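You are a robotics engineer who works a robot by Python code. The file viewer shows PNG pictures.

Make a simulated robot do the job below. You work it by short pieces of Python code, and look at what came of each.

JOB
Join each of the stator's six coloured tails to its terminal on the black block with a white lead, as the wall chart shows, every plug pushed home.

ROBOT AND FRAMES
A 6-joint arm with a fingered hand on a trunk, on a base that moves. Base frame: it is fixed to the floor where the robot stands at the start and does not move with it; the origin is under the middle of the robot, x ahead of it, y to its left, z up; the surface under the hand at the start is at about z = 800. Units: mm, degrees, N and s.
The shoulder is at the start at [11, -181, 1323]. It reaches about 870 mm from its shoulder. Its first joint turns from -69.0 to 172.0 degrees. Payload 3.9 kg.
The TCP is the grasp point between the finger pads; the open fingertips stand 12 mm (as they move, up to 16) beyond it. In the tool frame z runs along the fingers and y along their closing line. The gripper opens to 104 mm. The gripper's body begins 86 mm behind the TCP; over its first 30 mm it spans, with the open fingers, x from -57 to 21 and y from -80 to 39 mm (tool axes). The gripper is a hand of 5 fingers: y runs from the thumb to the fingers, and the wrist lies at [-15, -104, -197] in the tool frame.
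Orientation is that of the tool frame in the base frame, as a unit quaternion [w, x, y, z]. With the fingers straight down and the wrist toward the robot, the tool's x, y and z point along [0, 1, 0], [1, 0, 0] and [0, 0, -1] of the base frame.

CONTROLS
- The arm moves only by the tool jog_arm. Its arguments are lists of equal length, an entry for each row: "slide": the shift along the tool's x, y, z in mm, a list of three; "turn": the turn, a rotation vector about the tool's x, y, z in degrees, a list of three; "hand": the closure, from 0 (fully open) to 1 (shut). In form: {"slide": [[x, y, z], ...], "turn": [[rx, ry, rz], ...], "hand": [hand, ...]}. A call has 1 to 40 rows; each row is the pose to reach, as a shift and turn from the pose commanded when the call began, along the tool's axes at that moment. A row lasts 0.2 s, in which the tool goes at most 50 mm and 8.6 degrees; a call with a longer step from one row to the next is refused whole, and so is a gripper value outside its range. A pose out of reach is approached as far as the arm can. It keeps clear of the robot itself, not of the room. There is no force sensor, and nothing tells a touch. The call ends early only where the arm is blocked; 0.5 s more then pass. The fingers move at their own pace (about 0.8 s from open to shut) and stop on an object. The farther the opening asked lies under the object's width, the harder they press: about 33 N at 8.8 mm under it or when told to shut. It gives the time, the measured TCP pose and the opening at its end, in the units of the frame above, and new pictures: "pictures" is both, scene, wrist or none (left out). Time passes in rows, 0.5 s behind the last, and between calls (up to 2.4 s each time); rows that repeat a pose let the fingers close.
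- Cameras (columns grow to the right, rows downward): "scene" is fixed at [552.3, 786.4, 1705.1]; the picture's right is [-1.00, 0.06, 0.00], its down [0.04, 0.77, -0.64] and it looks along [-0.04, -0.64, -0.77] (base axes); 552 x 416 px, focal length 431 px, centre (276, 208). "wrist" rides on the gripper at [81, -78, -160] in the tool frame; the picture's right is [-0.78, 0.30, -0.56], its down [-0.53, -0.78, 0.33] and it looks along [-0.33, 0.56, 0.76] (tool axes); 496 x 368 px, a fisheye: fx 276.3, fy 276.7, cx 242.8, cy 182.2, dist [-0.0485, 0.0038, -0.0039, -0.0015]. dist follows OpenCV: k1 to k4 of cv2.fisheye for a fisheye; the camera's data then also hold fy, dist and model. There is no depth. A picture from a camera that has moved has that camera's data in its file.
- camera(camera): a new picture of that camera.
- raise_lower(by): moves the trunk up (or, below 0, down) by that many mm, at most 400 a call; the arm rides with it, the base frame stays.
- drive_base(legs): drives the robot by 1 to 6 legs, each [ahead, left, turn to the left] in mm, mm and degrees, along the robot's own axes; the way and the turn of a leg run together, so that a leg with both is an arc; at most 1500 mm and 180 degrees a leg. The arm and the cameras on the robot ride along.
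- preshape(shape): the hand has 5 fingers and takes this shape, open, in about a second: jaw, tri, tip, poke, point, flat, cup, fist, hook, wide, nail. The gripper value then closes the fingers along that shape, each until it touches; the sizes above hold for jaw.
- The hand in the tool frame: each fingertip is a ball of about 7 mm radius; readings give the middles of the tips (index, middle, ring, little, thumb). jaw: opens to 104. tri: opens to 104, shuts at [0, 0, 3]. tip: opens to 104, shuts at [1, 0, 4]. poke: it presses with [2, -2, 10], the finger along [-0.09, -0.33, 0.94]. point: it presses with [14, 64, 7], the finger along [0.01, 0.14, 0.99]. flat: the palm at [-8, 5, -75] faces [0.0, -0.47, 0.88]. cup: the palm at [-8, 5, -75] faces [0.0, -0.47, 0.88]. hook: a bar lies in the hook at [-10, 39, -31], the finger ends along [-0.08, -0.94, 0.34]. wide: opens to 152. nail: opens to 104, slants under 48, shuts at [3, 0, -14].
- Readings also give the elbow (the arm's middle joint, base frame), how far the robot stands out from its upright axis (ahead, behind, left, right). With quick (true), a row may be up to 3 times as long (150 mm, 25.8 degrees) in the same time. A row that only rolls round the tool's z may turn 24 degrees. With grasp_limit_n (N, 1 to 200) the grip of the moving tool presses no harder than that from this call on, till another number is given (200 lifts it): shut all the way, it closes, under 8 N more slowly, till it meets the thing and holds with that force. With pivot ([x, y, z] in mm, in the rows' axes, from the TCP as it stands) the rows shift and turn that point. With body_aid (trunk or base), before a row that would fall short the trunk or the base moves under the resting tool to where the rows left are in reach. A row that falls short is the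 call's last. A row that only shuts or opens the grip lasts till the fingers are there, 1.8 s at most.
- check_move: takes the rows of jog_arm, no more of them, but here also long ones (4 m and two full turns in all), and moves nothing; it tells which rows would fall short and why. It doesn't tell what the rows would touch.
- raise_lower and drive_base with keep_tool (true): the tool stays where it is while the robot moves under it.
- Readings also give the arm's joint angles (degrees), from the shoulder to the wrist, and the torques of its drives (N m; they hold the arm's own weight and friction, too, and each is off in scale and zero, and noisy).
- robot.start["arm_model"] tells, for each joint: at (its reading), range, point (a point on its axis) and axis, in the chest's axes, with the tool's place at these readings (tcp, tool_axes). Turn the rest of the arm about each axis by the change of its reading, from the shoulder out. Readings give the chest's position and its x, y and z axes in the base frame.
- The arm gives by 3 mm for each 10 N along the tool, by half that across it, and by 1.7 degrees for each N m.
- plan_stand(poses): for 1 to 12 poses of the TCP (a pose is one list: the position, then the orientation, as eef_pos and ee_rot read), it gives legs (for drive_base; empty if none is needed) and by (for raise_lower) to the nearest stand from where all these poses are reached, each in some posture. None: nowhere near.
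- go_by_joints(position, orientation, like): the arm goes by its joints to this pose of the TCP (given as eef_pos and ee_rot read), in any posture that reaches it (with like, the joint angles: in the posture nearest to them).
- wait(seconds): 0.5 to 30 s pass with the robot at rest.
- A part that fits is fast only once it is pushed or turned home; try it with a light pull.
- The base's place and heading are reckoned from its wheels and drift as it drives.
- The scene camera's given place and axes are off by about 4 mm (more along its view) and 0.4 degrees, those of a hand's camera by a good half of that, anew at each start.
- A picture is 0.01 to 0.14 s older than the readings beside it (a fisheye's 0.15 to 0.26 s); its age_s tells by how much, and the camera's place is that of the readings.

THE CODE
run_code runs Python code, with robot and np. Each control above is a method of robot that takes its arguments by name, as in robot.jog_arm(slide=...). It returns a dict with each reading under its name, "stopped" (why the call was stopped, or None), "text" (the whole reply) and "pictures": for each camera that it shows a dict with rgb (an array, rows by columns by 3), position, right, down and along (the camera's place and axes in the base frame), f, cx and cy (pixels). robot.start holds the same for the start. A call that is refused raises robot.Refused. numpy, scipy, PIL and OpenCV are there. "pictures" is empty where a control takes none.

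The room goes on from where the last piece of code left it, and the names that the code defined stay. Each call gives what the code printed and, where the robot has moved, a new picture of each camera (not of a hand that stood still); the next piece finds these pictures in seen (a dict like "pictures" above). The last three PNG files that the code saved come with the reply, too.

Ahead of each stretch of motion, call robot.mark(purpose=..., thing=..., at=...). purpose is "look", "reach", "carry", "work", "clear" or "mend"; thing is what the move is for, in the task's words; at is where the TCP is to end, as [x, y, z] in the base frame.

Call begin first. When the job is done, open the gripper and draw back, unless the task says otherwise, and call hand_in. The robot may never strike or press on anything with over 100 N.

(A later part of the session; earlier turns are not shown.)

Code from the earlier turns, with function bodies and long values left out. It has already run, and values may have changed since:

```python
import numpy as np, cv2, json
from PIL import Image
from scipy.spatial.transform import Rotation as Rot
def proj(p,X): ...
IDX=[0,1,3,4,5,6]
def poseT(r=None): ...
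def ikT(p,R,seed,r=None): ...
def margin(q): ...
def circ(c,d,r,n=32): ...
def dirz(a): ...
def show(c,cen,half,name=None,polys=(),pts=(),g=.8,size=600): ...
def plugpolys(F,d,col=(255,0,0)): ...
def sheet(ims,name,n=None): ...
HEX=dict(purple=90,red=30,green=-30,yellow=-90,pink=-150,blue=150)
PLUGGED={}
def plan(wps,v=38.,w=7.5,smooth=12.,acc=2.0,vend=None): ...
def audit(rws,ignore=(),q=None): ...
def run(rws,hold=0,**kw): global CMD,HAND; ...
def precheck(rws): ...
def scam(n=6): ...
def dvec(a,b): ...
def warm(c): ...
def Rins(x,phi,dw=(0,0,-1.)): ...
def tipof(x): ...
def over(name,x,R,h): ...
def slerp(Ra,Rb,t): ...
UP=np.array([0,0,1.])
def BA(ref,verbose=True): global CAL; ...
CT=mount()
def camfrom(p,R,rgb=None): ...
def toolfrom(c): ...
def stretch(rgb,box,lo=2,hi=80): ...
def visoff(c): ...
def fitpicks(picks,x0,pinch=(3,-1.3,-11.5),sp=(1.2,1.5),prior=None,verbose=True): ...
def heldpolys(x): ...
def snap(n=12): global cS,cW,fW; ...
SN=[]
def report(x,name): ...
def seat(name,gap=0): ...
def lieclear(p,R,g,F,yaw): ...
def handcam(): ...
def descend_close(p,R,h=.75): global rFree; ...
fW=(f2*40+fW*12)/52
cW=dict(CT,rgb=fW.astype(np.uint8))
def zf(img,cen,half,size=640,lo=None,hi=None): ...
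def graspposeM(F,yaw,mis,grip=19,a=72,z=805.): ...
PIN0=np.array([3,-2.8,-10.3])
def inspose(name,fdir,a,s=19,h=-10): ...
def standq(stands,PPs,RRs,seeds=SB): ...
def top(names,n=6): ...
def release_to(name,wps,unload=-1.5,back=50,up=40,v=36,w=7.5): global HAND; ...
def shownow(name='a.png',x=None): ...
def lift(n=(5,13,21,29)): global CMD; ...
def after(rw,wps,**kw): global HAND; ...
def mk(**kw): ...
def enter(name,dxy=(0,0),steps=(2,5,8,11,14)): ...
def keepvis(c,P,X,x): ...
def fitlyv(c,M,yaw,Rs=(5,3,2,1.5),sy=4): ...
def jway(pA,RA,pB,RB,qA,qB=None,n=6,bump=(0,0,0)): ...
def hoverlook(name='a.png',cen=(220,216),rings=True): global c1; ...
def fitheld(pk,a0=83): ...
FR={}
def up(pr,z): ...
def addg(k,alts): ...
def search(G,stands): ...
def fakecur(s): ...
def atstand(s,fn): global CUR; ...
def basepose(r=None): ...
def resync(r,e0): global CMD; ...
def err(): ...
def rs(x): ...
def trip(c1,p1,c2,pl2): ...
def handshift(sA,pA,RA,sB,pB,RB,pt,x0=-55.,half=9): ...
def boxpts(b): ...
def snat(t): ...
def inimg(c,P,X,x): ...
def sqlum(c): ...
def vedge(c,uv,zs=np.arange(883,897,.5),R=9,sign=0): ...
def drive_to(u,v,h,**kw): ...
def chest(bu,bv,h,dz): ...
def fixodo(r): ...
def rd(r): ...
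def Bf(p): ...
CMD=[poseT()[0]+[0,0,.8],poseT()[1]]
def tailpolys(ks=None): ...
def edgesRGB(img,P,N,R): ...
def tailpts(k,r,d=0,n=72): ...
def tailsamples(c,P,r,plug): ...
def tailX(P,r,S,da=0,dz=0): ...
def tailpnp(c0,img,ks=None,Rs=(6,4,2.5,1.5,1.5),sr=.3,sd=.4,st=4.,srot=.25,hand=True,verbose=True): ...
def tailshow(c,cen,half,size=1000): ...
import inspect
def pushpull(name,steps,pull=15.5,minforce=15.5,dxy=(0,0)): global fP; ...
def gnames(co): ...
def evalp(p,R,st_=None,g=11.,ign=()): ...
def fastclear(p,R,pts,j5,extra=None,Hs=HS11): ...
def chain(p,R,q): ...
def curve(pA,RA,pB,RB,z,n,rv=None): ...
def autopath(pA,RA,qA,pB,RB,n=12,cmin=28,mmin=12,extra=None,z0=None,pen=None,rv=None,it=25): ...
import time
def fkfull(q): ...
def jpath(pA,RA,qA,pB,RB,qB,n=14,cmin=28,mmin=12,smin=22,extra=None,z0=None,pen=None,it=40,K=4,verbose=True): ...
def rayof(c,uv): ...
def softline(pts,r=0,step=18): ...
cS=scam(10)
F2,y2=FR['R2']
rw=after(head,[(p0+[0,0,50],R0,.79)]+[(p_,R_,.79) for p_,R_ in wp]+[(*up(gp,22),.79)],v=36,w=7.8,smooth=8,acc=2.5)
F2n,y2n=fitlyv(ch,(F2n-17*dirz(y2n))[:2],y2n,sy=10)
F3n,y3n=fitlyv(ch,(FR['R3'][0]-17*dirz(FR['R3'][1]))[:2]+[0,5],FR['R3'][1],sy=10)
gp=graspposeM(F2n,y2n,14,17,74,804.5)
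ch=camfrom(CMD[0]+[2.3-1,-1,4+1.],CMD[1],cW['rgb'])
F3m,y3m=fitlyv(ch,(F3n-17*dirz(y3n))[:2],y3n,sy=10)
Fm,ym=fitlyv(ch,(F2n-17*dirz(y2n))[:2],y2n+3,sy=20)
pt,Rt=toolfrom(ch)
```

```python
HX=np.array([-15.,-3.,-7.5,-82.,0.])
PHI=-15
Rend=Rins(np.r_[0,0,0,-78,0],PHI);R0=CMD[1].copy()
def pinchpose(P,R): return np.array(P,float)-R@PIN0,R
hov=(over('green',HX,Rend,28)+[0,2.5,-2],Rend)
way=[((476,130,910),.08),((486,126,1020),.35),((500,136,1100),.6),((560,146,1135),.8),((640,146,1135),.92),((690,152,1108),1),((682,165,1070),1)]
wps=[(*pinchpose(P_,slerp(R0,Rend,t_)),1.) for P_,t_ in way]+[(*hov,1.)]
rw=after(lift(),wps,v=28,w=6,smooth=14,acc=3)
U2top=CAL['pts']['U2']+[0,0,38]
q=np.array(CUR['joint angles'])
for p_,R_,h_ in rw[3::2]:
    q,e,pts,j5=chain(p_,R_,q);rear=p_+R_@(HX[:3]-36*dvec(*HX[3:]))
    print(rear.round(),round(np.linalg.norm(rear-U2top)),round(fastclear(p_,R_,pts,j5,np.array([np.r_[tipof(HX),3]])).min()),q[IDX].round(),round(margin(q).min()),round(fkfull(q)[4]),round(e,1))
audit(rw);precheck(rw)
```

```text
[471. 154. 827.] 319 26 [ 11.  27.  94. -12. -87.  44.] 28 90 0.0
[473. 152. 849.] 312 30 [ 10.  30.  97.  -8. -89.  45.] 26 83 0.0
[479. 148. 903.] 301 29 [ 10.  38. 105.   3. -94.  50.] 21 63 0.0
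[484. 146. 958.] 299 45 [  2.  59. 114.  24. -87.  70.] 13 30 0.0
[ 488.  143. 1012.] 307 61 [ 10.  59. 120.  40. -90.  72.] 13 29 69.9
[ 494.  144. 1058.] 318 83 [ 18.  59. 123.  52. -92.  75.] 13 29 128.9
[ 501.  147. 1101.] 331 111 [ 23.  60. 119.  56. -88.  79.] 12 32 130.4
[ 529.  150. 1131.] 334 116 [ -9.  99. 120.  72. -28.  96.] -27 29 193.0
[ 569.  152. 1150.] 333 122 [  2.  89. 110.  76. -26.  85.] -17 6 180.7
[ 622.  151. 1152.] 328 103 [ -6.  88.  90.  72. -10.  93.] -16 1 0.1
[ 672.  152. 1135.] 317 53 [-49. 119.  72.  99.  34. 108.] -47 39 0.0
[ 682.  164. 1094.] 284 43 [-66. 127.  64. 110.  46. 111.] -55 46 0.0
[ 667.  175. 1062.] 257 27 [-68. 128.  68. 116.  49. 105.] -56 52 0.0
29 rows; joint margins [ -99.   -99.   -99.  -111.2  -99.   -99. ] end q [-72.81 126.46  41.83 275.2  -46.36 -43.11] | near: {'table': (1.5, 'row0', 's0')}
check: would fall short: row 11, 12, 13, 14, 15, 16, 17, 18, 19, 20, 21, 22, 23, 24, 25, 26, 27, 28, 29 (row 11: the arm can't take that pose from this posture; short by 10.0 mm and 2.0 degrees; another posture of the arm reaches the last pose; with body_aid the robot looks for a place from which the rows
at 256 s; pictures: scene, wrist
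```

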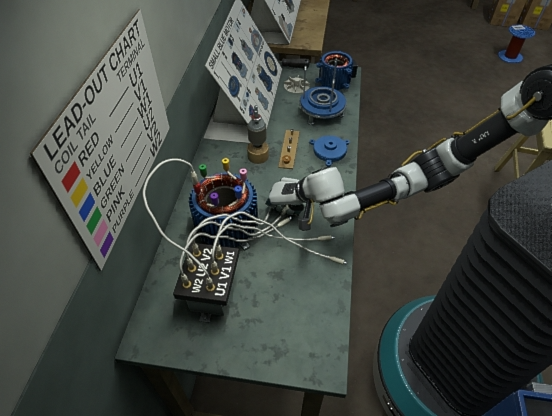

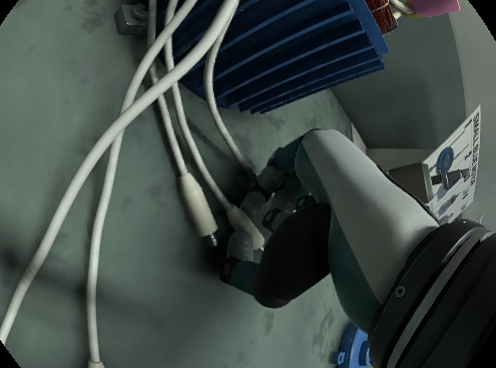

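```python
def polyfun(pts):
    pts=np.array(pts,float);s=np.r_[0,np.cumsum(np.linalg.norm(np.diff(pts,axis=0),axis=1))];s/=s[-1]
    return lambda t:np.array([np.interp(t,s,pts[:,i]) for i in range(3)])
pL=CMD[0]+[0,0,29];P0=pL+R0@PIN0;PE=hov[0]+Rend@PIN0
des=polyfun([P0]+[w_[0] for w_ in way]+[PE])
def pen(p,R,t): return (p+R@PIN0-des(t))*1.2
qL=ikT(pL,R0,np.array(CUR['joint angles']))[0]
ex=np.array([np.r_[tipof(HX),3]])
t0=time.time()
wp=jpath(pL,R0,qL,*hov,np.array([22,53,0,67,90,-25,38.]),n=20,K=6,pen=pen,cmin=25,mmin=10,smin=30,extra=ex,it=40);print(time.time()-t0)
for (p_,R_),q in zip(wp,jpath.Q):
    rear=p_+R_@(HX[:3]-36*dvec(*HX[3:]));print((p_+R_@PIN0).round(),round(np.linalg.norm(rear-U2top)),'pin',(R_@dvec(*HX[3:])).round(2),'z',R_[:,2].round(2),q[IDX].round())
```

```text
cost 1080 clear [ 28  27  27  33  42  50  63  79  97 115 129 132 124 112  85  61  45  40  46  23] sv [80 71 63 55 48 41 35 31 29 30 32 36 40 44 48 50 48 42 36 29] margin [24 21 18 15 13 12 10 10 10 11 10 10 10 10 11 13 15 17 17 17]
29.821237087249756
[471. 134. 857.] 311 pin [-0.21 -0.97  0.1 ] z [-0.04 -0.23 -0.97] [ 11.  31.  98.  -5. -91.  44.]
[473. 132. 885.] 304 pin [-0.2  -0.98  0.07] z [-0.05 -0.2  -0.98] [ 12.  35. 101.   0. -94.  45.]
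[475. 131. 913.] 300 pin [-0.19 -0.98  0.05] z [-0.05 -0.19 -0.98] [ 13.  38. 104.   4. -97.  46.]
[479. 129. 940.] 299 pin [-0.19 -0.98  0.04] z [-0.03 -0.17 -0.98] [  14.   41.  107.    8. -100.   47.]
[482. 127. 968.] 300 pin [-0.18 -0.98  0.02] z [-0.03 -0.15 -0.99] [  16.   45.  108.   13. -102.   48.]
[485. 127. 995.] 303 pin [-0.16 -0.99 -0.01] z [-0.03 -0.12 -0.99] [  18.   49.  110.   19. -103.   49.]
[ 487.  128. 1023.] 308 pin [-0.14 -0.99 -0.05] z [-0.06 -0.08 -0.99] [  20.   54.  111.   27. -105.   50.]
[ 489.  130. 1051.] 314 pin [-0.13 -0.99 -0.1 ] z [-0.07 -0.03 -1.  ] [  24.   57.  110.   34. -105.   52.]
[ 496.  133. 1078.] 320 pin [-0.12 -0.98 -0.16] z [-0.08  0.03 -1.  ] [  27.   60.  109.   40. -105.   53.]
[ 509.  137. 1100.] 323 pin [-0.12 -0.96 -0.25] z [-0.06  0.12 -0.99] [  31.   61.  107.   44. -102.   54.]
[ 528.  141. 1118.] 324 pin [-0.12 -0.93 -0.34] z [-0.03  0.21 -0.98] [ 34.  62. 103.  46. -98.  54.]
[ 551.  144. 1129.] 323 pin [-0.11 -0.89 -0.45] z [ 0.01  0.32 -0.95] [ 36.  62.  99.  49. -92.  54.]
[ 578.  146. 1135.] 321 pin [-0.1  -0.82 -0.56] z [ 0.04  0.44 -0.9 ] [ 37.  62.  93.  52. -84.  54.]
[ 606.  146. 1136.] 320 pin [-0.09 -0.73 -0.68] z [ 0.08  0.56 -0.82] [ 38.  62.  86.  56. -75.  53.]
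[ 636.  146. 1134.] 319 pin [-0.07 -0.61 -0.79] z [ 0.12  0.69 -0.72] [ 39.  61.  79.  60. -65.  51.]
[ 661.  148. 1125.] 316 pin [-0.05 -0.48 -0.88] z [ 0.18  0.78 -0.6 ] [ 40.  59.  73.  64. -55.  50.]
[ 679.  152. 1109.] 307 pin [-0.03 -0.36 -0.93] z [ 0.23  0.85 -0.48] [ 39.  57.  69.  68. -46.  48.]
[ 685.  159. 1089.] 292 pin [-0.01 -0.25 -0.97] z [ 0.25  0.89 -0.38] [ 36.  55.  67.  74. -38.  47.]
[ 679.  167. 1065.] 273 pin [-0.   -0.16 -0.99] z [ 0.26  0.92 -0.29] [ 31.  55.  67.  80. -31.  46.]
[ 664.  175. 1041.] 254 pin [-0.02 -0.07 -1.  ] z [ 0.25  0.94 -0.21] [ 26.  55.  70.  88. -25.  45.]
at 256 s; pictures: none, as the robot has not moved
```

```python
way=[((476,128,910),0),((484,122,1020),0),((492,122,1110),0),((550,132,1155),0),((640,140,1150),0),((692,150,1112),1),((682,165,1070),1)]
des=polyfun([P0]+[w_[0] for w_ in way]+[PE])
wp=jpath(pL,R0,qL,*hov,np.array([22,53,0,67,90,-25,38.]),n=20,K=6,pen=pen,cmin=25,mmin=10,smin=30,extra=ex,it=15,z0=jpath.z)
for i,((p_,R_),q) in enumerate(zip(wp,jpath.Q)):
    rear=p_+R_@(HX[:3]-36*dvec(*HX[3:]));print(i,(p_+R_@PIN0).round(),round(np.linalg.norm(rear-U2top)),'pin',(R_@dvec(*HX[3:])).round(2),q[IDX].round())
wpG=wp
rw=after(lift(),[(p_,R_,1.) for p_,R_ in wp[:10]],v=30,w=6,smooth=8,acc=2)
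audit(rw)
if precheck(rw):
    robot.mark(purpose='carry',thing="U2 lead's plug to the green tail",at=Bf(hov[0]))
    run(rw[:4],grasp_limit_n=5)
    print('gap',CUR['opening'] if 'opening' in CUR else '')
    r=run(rw[4:],grasp_limit_n=18)
    snap(12)
    sheet([show(cW,(248,184),184,size=900,g=.7),show(cS,(250,195),110,size=900,g=.7)],'a.png')
    sheet([show(cW,(240,226),40,size=900,g=.7)],'b.png')
```

```text
cost 1225 clear [ 28  26  25  33  39  52  69  89 112 133 150 151 138 110  81  58  42  38  45  23] sv [79 69 60 52 44 37 32 29 29 31 33 36 40 43 47 49 47 42 36 29] margin [24 20 17 14 13 11 10  9  9  9 10 10 10 10 11 13 15 17 17 17]
0 [471. 132. 859.] 311 pin [-0.18 -0.98  0.11] [ 12.  31.  98.  -5. -91.  43.]
1 [473. 130. 888.] 305 pin [-0.15 -0.98  0.09] [ 13.  35. 101.   2. -95.  42.]
2 [476. 128. 918.] 302 pin [-0.12 -0.99  0.08] [ 14.  40. 104.   8. -98.  42.]
3 [479. 126. 947.] 302 pin [-0.1  -0.99  0.07] [  16.   44.  106.   13. -101.   42.]
4 [482. 124. 977.] 304 pin [-0.06 -1.    0.05] [  17.   48.  108.   20. -102.   42.]
5 [ 484.  123. 1006.] 310 pin [-0.02 -1.    0.03] [  20.   53.  109.   27. -104.   42.]
6 [ 485.  122. 1035.] 318 pin [ 0.02 -1.    0.  ] [  23.   57.  109.   35. -105.   41.]
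7 [ 487.  122. 1065.] 328 pin [ 0.05 -1.   -0.04] [  26.   60.  109.   42. -106.   41.]
8 [ 494.  123. 1094.] 337 pin [ 0.05 -0.99 -0.11] [  31.   62.  107.   47. -106.   41.]
9 [ 507.  125. 1119.] 343 pin [ 0.03 -0.98 -0.19] [  36.   63.  103.   49. -105.   42.]
10 [ 526.  128. 1138.] 346 pin [ 0.   -0.96 -0.3 ] [  39.   62.  100.   51. -101.   43.]
11 [ 550.  131. 1150.] 345 pin [-0.01 -0.91 -0.41] [ 42.  62.  95.  52. -96.  44.]
12 [ 578.  135. 1155.] 342 pin [-0.02 -0.85 -0.53] [ 43.  62.  89.  54. -88.  45.]
13 [ 609.  138. 1154.] 337 pin [-0.02 -0.75 -0.66] [ 43.  62.  83.  57. -78.  45.]
14 [ 639.  140. 1147.] 333 pin [-0.01 -0.63 -0.77] [ 43.  61.  77.  61. -67.  45.]
15 [ 664.  143. 1135.] 325 pin [-0.   -0.5  -0.87] [ 42.  59.  71.  65. -56.  45.]
16 [ 681.  149. 1115.] 313 pin [ 0.   -0.37 -0.93] [ 40.  57.  67.  70. -47.  44.]
17 [ 686.  157. 1091.] 295 pin [ 0.01 -0.26 -0.97] [ 37.  55.  66.  75. -39.  44.]
18 [ 679.  167. 1066.] 274 pin [ 0.   -0.16 -0.99] [ 32.  55.  67.  81. -32.  44.]
19 [ 664.  175. 1041.] 254 pin [-0.02 -0.07 -1.  ] [ 26.  55.  70.  88. -25.  45.]
16 rows; joint margins [ 76.     9.43  34.63 114.62   9.3  126.64] end q [  35.61   62.56  103.47   49.38 -104.77   41.81] | near: {'table': (1.5, 'row0', 's0')}
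check: every row is in reach
t 257.6 T [468.41 128.42 822.4 ] gap 7.2 q [ 10.7  26.5  94.4 -12.6 -87.4  44.1] stop None
   meas-cmd [-0.52 -1.84  1.8 ] rot [ 0.06 -0.05 -0.05] tips [3.9, 9.7, -12.9] [1.8, -12.8, -15.3] tau [10.6   9.62  7.2  -1.25  0.04 -0.04]
gap 
t 260.4 T [ 508.53  121.31 1108.3 ] gap 5.7 q [  37.    61.2  103.9   47.9 -106.9   41.3] stop None
   meas-cmd [ 0.22 -1.43 -0.02] rot [-0.25  0.03 -0.14] tips [4.4, 8.9, -14.0] [1.8, -12.8, -15.3] tau [11.99 12.09  3.67 -0.97  0.2  -0.08]
at 261 s; pictures: scene, wrist, a.png, b.png
```

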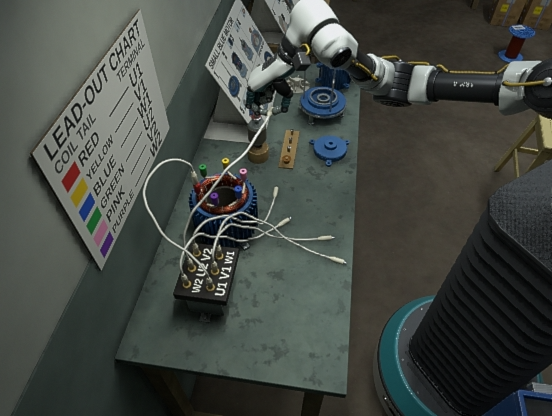

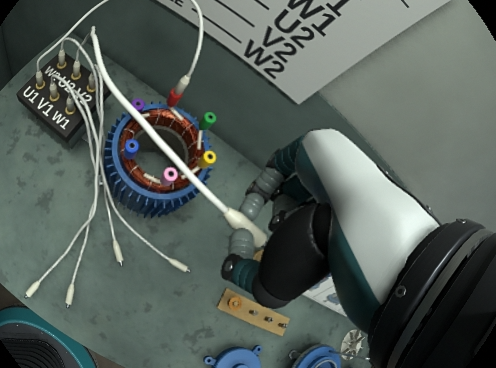

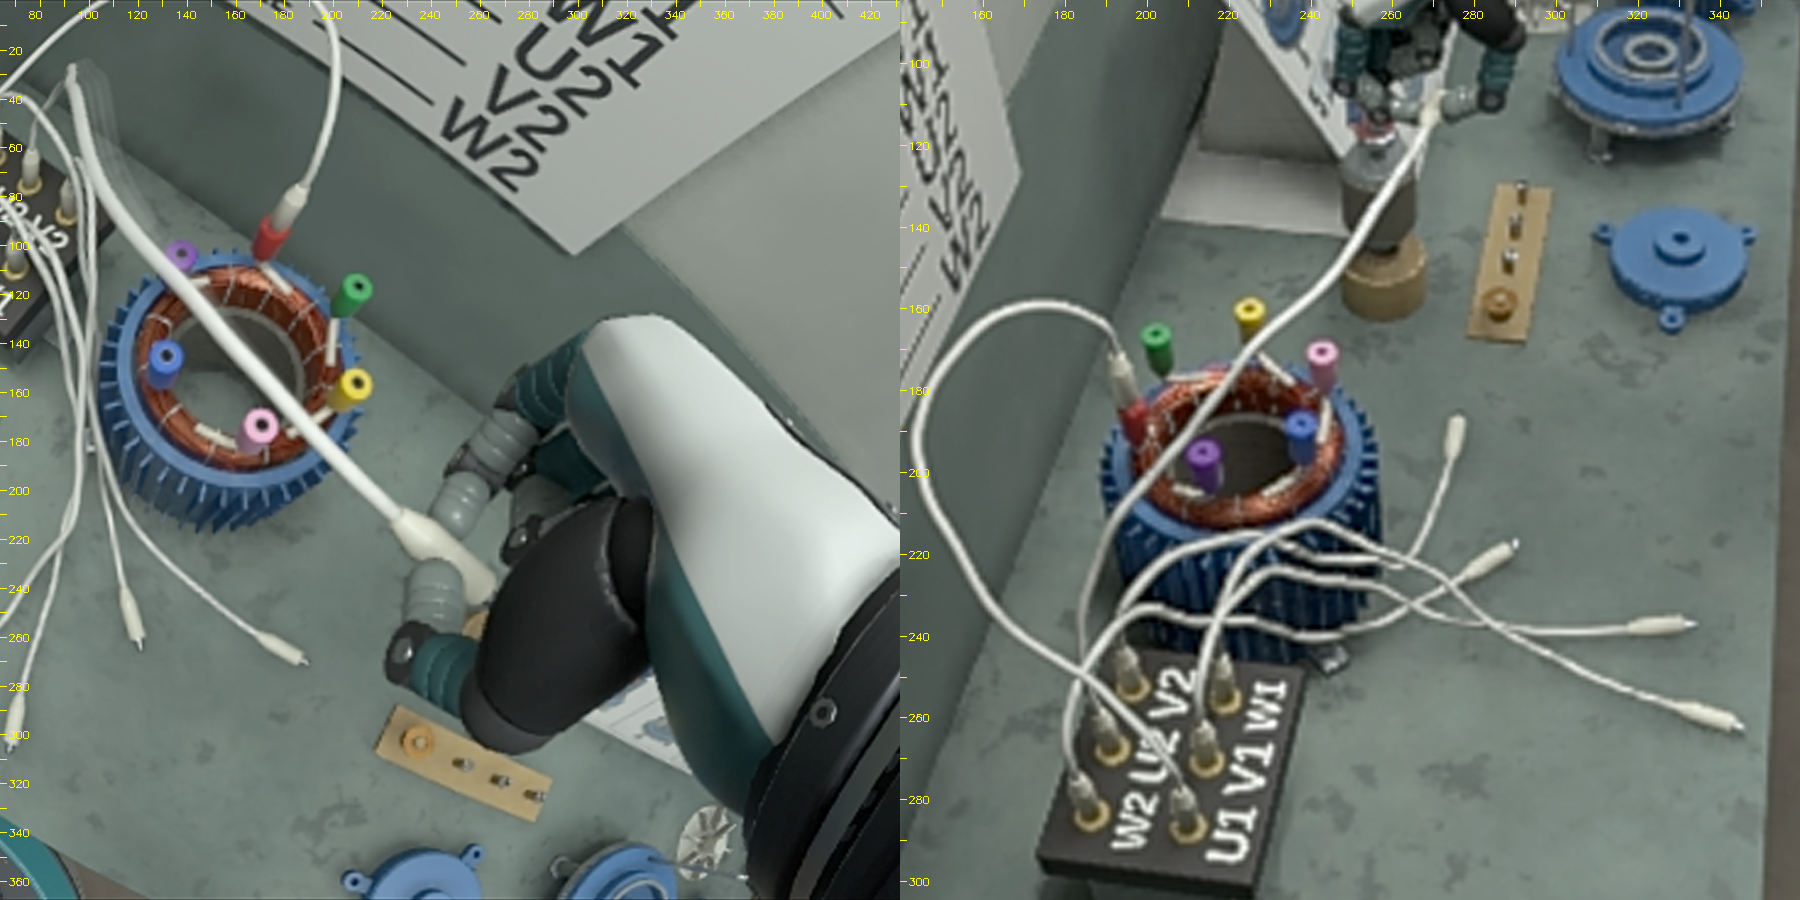

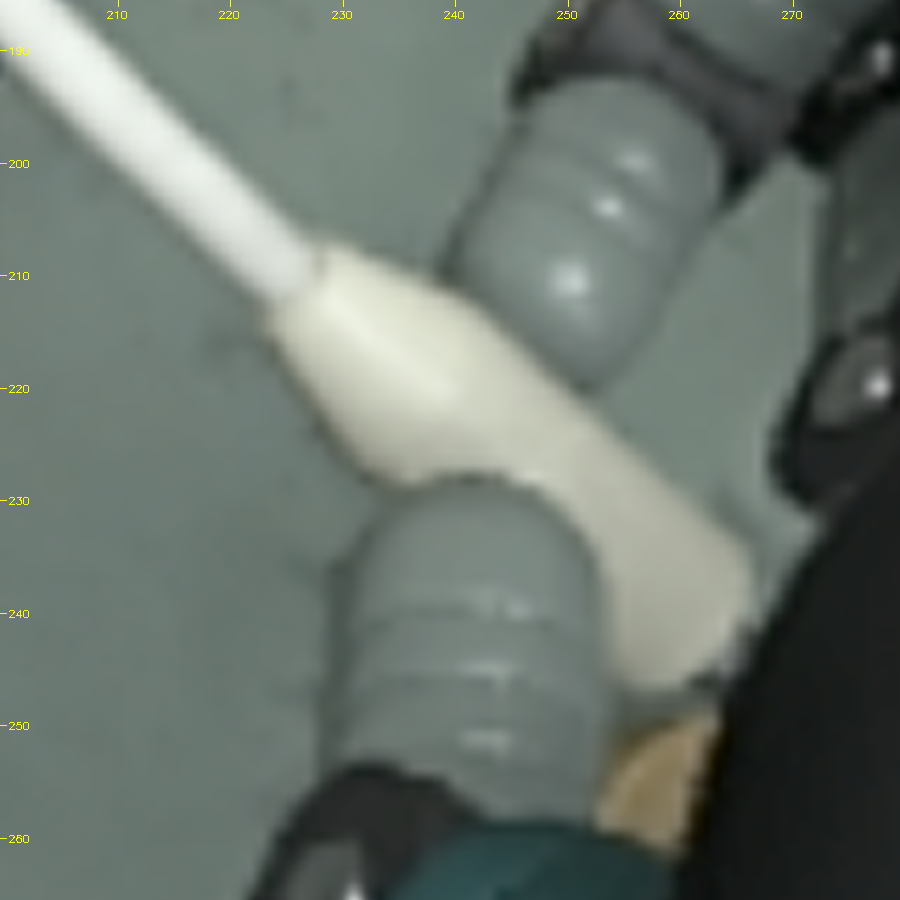

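```python
pk=mk(side=[(244,214.0),(252.5,221.0),(262,230.4),(233,227.8)],rim=[(266.4,238),(264,243),(258,246.8)],rear=[(225.2,210.6)])
def fitM(pk,a0=-78,sa=10,b0=0): return fitpicks(pk,[-15,-3,-8,a0,b0],pinch=(3.5,-3.,-10.3),prior=(np.array([-15,0,0,a0,0]),np.array([99,99,99,sa,99])))
xg=fitM(pk)
pS,RS=poseT()
sheet([show(cW,(244,226),30,polys=heldpolys(xg),size=900,g=.7),show(cS,proj(cS,pS+RS@PIN0),15,polys=plugpolys(pS+[0,-3,2]+RS@xg[:3],RS@dvec(*xg[3:])),size=900,g=.7)],'b.png')
```

```text
held [-16.3   -3.7   -7.87 -80.08  -4.13] +- [0.87 0.79 1.36 2.64 1.83] tip [-26.12  -4.42  -6.15] grip from face 19.9 res [-0.02  1.19 -0.33 -0.08  0.42 -0.21 -0.24  0.62 -0.6  -0.61 -0.68 -0.01 -0.04 -0.08 -0.21 -0.04]
at 261 s; pictures: b.png
```

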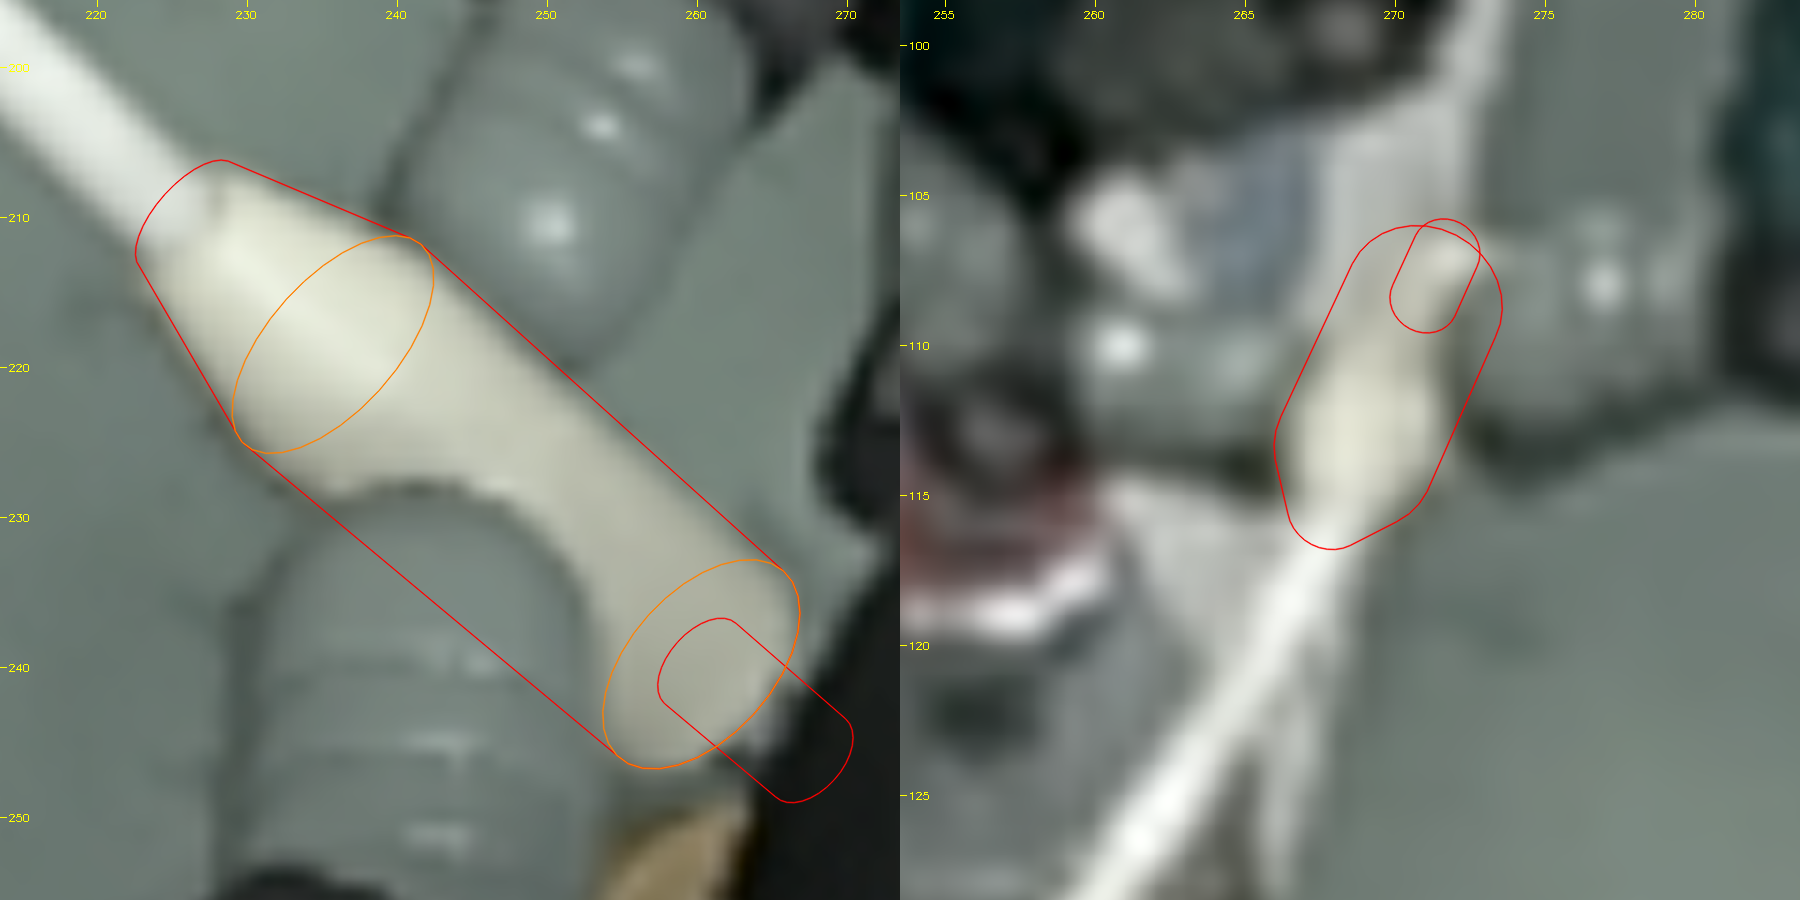

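```python
HX=xg.copy()
Rend=Rins(np.r_[0,0,0,-79,0],PHI)
hov=(over('green',HX,Rend,24)+[0,2.,-2],Rend)
dl=hov[0]-wpG[-1][0];print(dl)
wps=[(p_+dl*max(0,(i-5)/4),R_,1.) for i,(p_,R_) in enumerate(wpG[10:-1])]+[(*hov,1.)]
rw=plan(wps,v=24,w=5.5,smooth=8,acc=3)
audit(rw)
if precheck(rw):
    robot.mark(purpose='carry',thing="U2 lead's plug to the green tail",at=Bf(hov[0]))
    r=run(rw,grasp_limit_n=18)
    robot.wait(seconds=0.5) if False else None
    snap(24);cS=scam(24)
    pm,Rm=poseT()
    c1=tailpnp(camfrom(pm+[0,-3,2.5],Rm,cW['rgb']),fW);OFF=visoff(c1);print(OFF[0])
    sheet([tailshow(c1,(248,184),184,size=900),show(cS,(215,180),80,size=900,g=.7)],'a.png')
    sheet([show(cW,(244,226),30,size=900,g=.7),show(cS,proj(cS,CAL['pts']['green']+[0,0,30]),20,size=900,g=.7)],'b.png')
```

```text
[ 1.34 -0.99 -2.62]
18 rows; joint margins [ 92.27  10.34  40.71  73.31  10.16 126.59] end q [ 26.27  54.28  68.34  90.69 -25.2   41.83] | near: {}
check: every row is in reach
t 265.5 T [ 671.41  181.92 1034.1 ] gap 5.7 q [ 25.4  54.4  70.2  87.8 -24.5  45.2] stop None
   meas-cmd [ 0.69 -0.06  1.23] rot [-0.13 -0.03 -0.19] tips [4.4, 8.9, -14.0] [1.8, -12.8, -15.3] tau [12.1  16.01  6.29 -0.45  0.71 -0.09]
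tails [ 1.81  0.08 -1.97 -0.04 -0.02 -0.01] r 8.2 {'purple': (array([-0.02, -0.  ,  0.  ]), 35), 'red': (array([0., 0., 0.]), 0), 'green': (array([0., 0., 0.]), 0), 'yellow': (array([0., 0., 0.]), 0), 'pink': (array([0., 0., 0.]), 0), 'blue': (array([0., 0., 0.]), 0)} rms 0.13 sd [1.1  2.88 2.41]
[ 2.52 -3.    1.74]
at 265 s; pictures: scene, wrist, a.png, b.png
```

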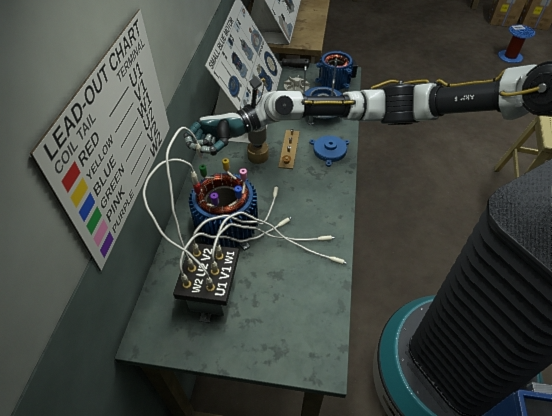

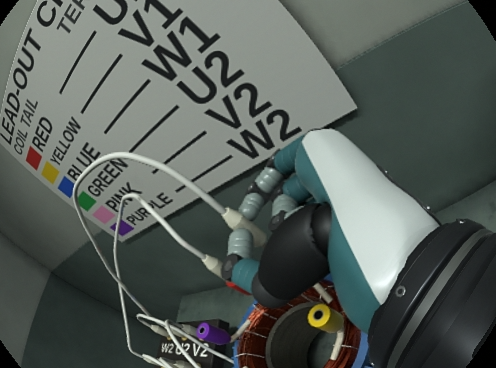

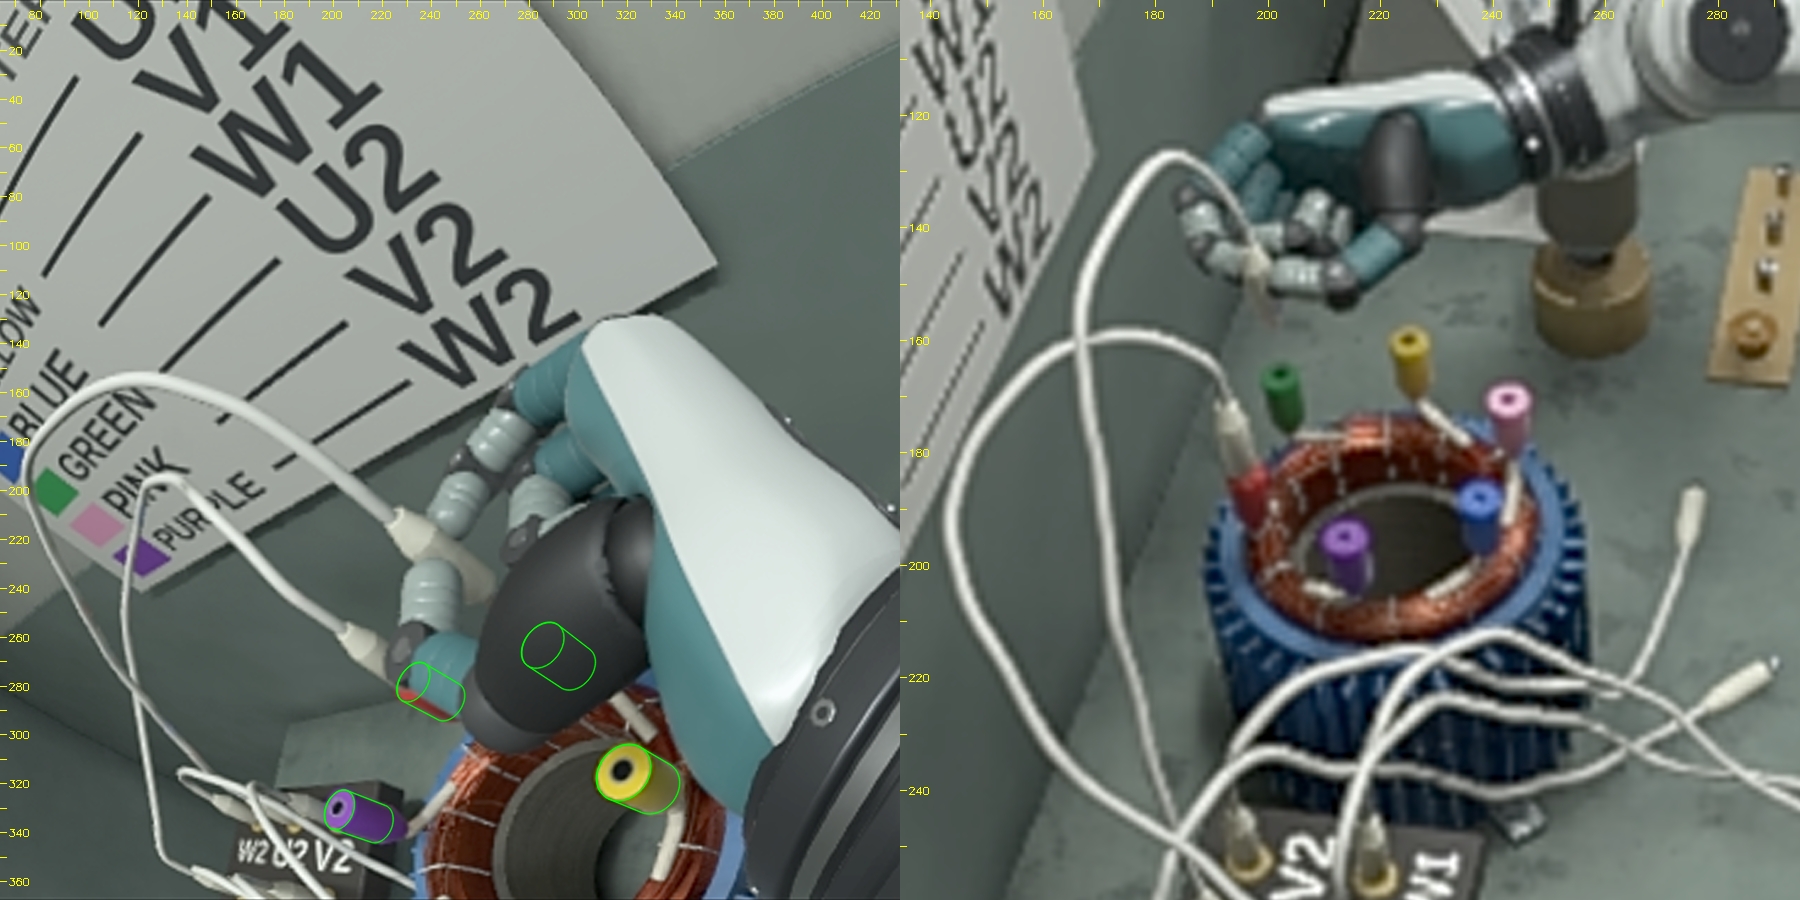

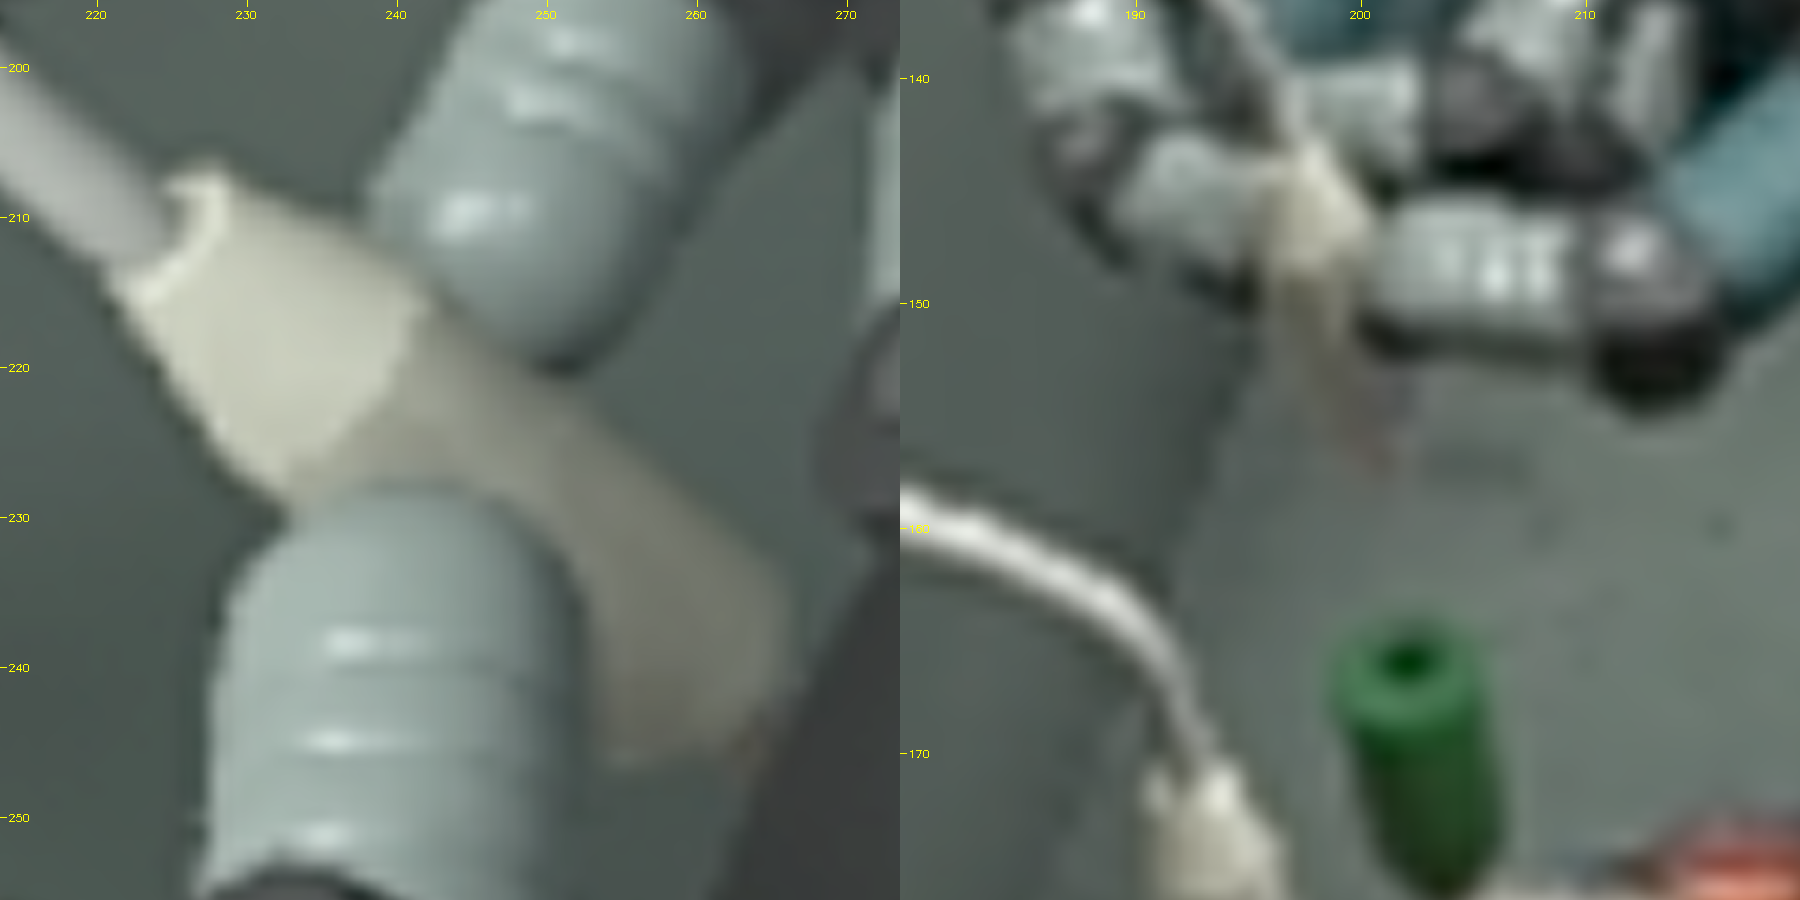

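```python
c1=tailpnp(camfrom(pm+[1,-3,1.5],Rm,cW['rgb']),fW,ks=['purple','yellow'],hand=False,sr=.1);OFF=visoff(c1);print(OFF[0],np.degrees(Rot.from_matrix(OFF[1]).as_rotvec()))
tailpnp.d.update({k:0 for k in HEX if k not in tailpnp.d})
pk=mk(side=[(247,219.0),(255,224.7),(262.5,231.4)],rim=[(266.3,238),(264.8,242.5),(257,246.6)],rim2=[(242.2,216),(239.5,222),(233.5,226.3)],rear=[(224.7,211.2)])
xg=fitM(pk,-82);report(xg,'green')
pv,Rv=CMD[0]+OFF[0],OFF[1]@CMD[1]
wm=warm(cS);cSw=dict(cS,rgb=zf(wm,(199,153),8))
polys=plugpolys(pv+Rv@xg[:3],Rv@dvec(*xg[3:]))+[(circ(CAL['pts'][k],UP,7.9),(0,255,0)) for k in HEX]+seat('red',1)
a_=dict(CT,rgb=stretch(fW,(225,205,270,250),1,85))
sheet([show(a_,(244,226),30,polys=heldpolys(xg),size=640,g=1),show(cS,(200,158),20,polys=polys,size=640,g=.7),show(cSw,(200,158),20,polys=polys,size=640,g=1)],'b.png')
sheet([tailshow(c1,(318,316),30,size=640),tailshow(c1,(208,334),30,size=640),show(c1,(220,270),30,polys=seat('red',1),size=640,g=.7)],'a.png')
```

```text
tails [ 1.    0.65 -2.    0.08  0.   -0.06] r 8.06 {'purple': (array([-0.08, -0.14, -0.04]), 38), 'yellow': (array([0.07, 0.13, 0.04]), 45)} rms 0.31 sd [0.61 0.8  1.12]
[ 2.72 -2.37  0.77] [-0.05 -0.03 -0.25]
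held [-16.77  -3.42  -6.89 -79.83  -2.3 ] +- [0.82 0.66 1.15 1.26 1.04] tip [-26.6   -3.82  -5.12] grip from face 20.6 res [-1.52  0.45 -0.23  0.16 -0.8   0.88 -0.64 -0.38  0.83  0.58  0.37 -0.34 -0.15 -0.02 -0.03 -0.07  0.22 -0.02]
tip - socket [ 3.51  0.37 22.11] lean [-2.4  -0.25]
at 265 s; pictures: b.png, a.png
```

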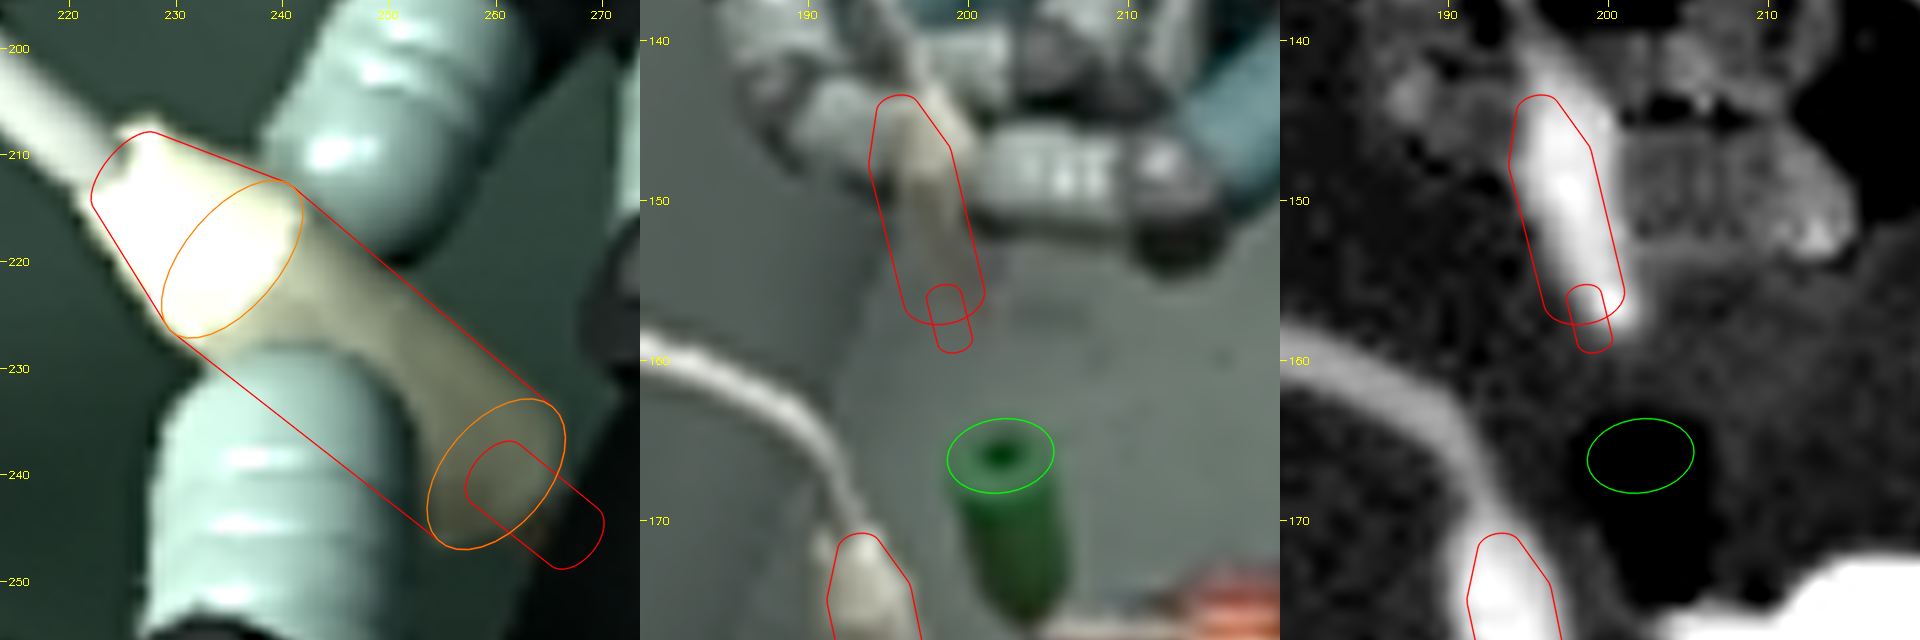

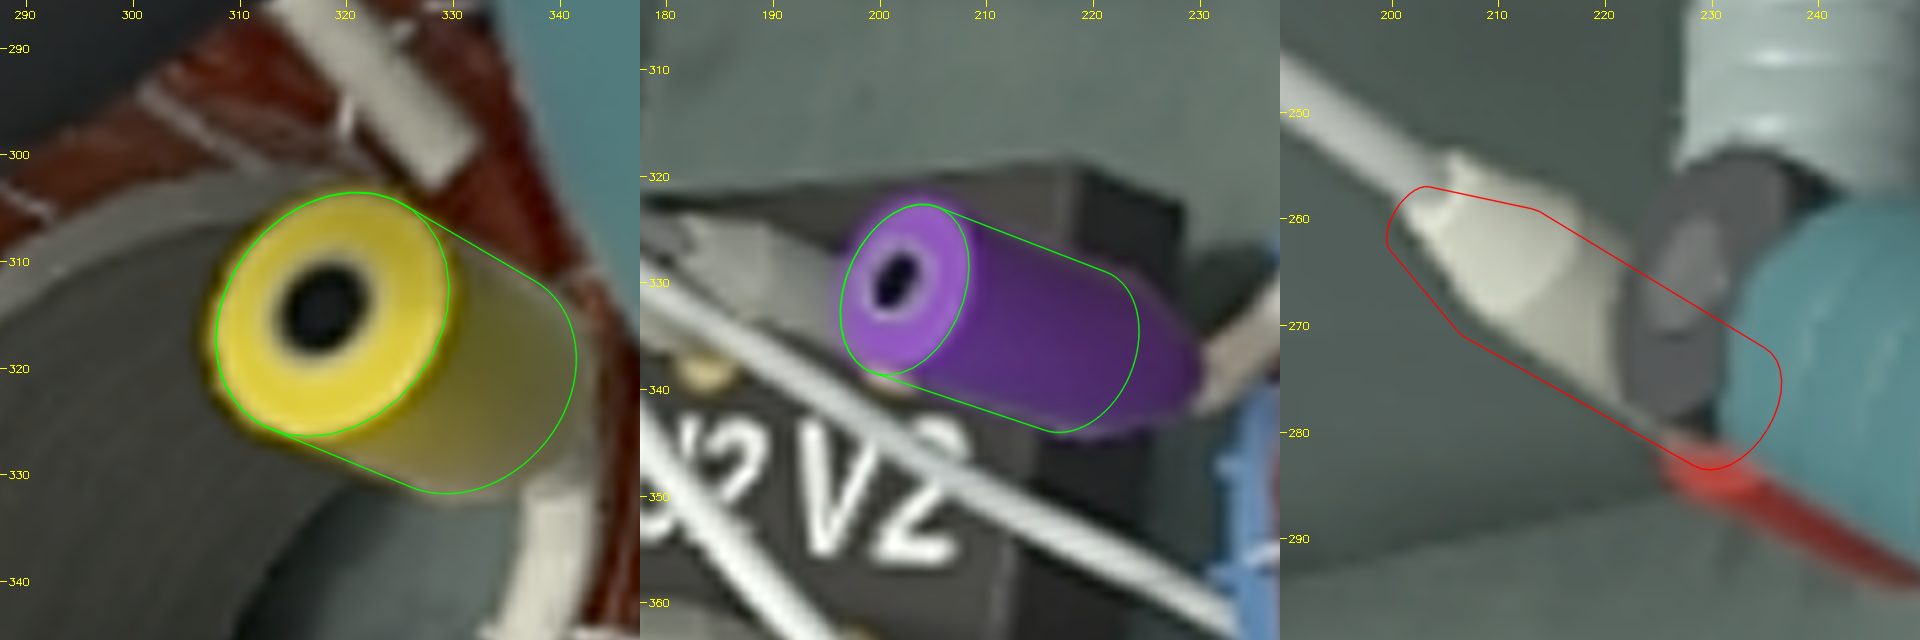

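```python
for i in range(len(SN)-14,len(SN)): print(i,SN[i]['cmd'][0].round(1))
sheet([show(cS,(85,210),50,size=640,g=.8),show(cW,(80,190),60,size=640,g=.8)],'a.png')
```

```text
67 [ 678.4  227.1 1039.9]
68 [ 678.4  227.1 1039.9]
69 [ 677.   228.8 1014.6]
70 [ 678.3  229.7 1001.1]
71 [ 676.8  229.9 1003.6]
72 [ 676.8  229.9 1006.1]
73 [ 628.4  242.5 1044.6]
74 [397.6 108.9 813. ]
75 [398.4 112.3 790.5]
76 [321.4 283.5 792. ]
77 [469.6 125.2 814.1]
78 [468.9 130.3 791.6]
79 [ 508.3  122.7 1108.3]
80 [ 670.7  182.  1032.9]
at 265 s; pictures: a.png
```

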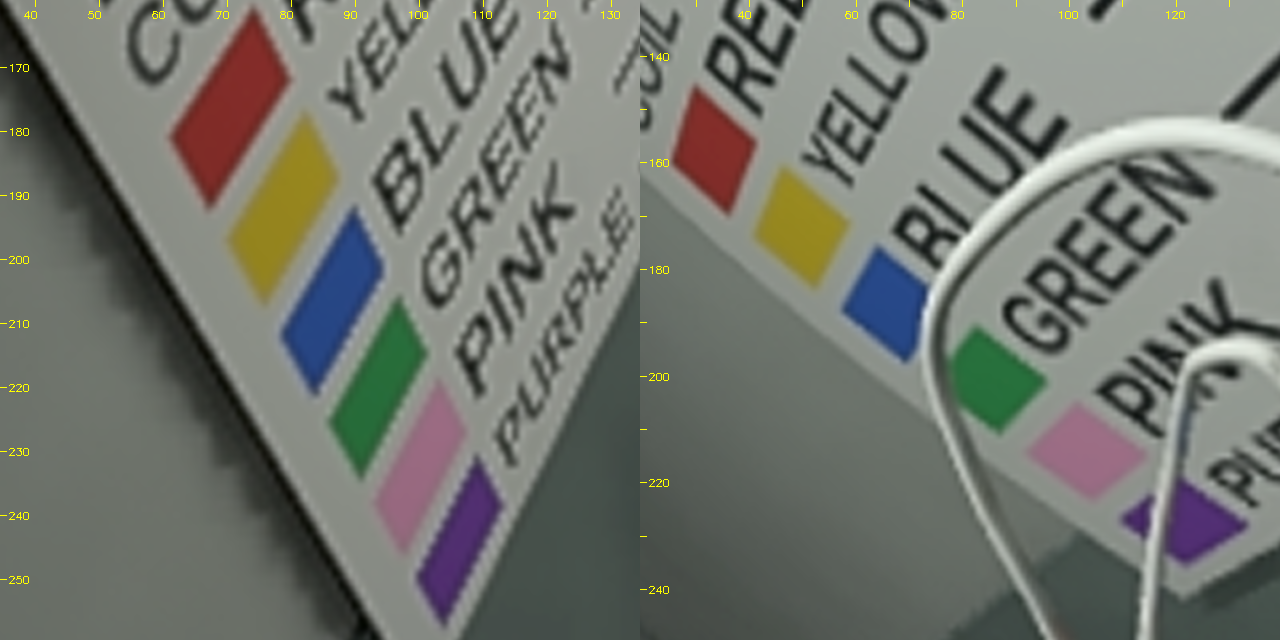

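```python
from scipy.ndimage import gaussian_filter
def snpose(i,off=(0,-2.5,2),**kw):
    s=SN[i];p,R=poseT(s['r']);img=s['w']['rgb'].astype(float)
    c=tailpnp(camfrom(p+off,R,s['w']['rgb']),img,**kw);print('  vis-meas',toolfrom(c)[0]-p);return c
sv=dict(PLUGGED);PLUGGED.pop('red');c68=snpose(68,(0,-2.8,3));PLUGGED.update(sv)
c73=snpose(73,(0.5,-3.4,1));c79=snpose(79,(1,-3,1))
VS,ZS=np.meshgrid(np.arange(520,60,-1.),np.arange(1260,960,-1.))
def wallX(w): return np.stack([w[0]+np.radians(w[1])*(VS-250)+np.radians(w[2])*(ZS-1050),VS,ZS],-1)
def rect(c,w):
    m=proj(c,wallX(w)).astype(np.float32);return cv2.remap(c['rgb'],m[...,0],m[...,1],cv2.INTER_CUBIC)
w0=[772,0,0]
ims=[rect(c,w0) for c in (c68,c73,c79,c1,cS)]
Image.fromarray(np.vstack([np.hstack(ims[:3]),np.hstack(ims[3:]+[(ims[0]//2+ims[4]//2)])])).save('a.png')
```

```text
tails [ 0.06 -0.08  0.13  0.14 -0.11 -0.01] r 7.84 {'purple': (array([ 0.14, -0.1 ,  0.08]), 24), 'red': (array([ 0.01,  0.13, -0.02]), 40), 'green': (array([-0.02,  0.14, -0.09]), 35), 'yellow': (array([-0.11, -0.07,  0.  ]), 19), 'pink': (array([-0.06, -0.09,  0.21]), 31), 'blue': (array([ 0.04, -0.02, -0.18]), 42)} rms 0.23 sd [0.5  0.23 0.18]
  vis-meas [ 0.03 -2.92  3.14]
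tails [ 0.08 -0.08 -0.13  0.13 -0.22 -0.23] r 7.97 {'purple': (array([ 0.05, -0.16,  0.03]), 25), 'red': (array([-0.02,  0.35,  0.03]), 21), 'green': (array([ 0.07,  0.14, -0.2 ]), 37), 'yellow': (array([-0.02, -0.  ,  0.14]), 19), 'pink': (array([-0.14, -0.09,  0.16]), 33), 'blue': (array([ 0.06, -0.24, -0.16]), 38)} rms 0.22 sd [0.75 0.23 0.18]
  vis-meas [ 0.42 -3.63  0.94]
tails [-4.43  0.09 -2.97 -0.05  0.   -0.  ] r 7.27 {'purple': (array([ 0.07, -0.19, -0.  ]), 20), 'red': (array([-0.13,  0.08, -0.02]), 26), 'green': (array([ 0.07, -0.05,  0.01]), 26), 'yellow': (array([ 0.03,  0.23, -0.  ]), 23), 'pink': (array([-0.09, -0.59, -0.  ]), 28), 'blue': (array([0.09, 0.53, 0.02]), 26)} rms 0.32 sd [0.9  0.78 1.42]
  vis-meas [-3.43 -2.94 -1.95]
at 265 s; pictures: a.png
```

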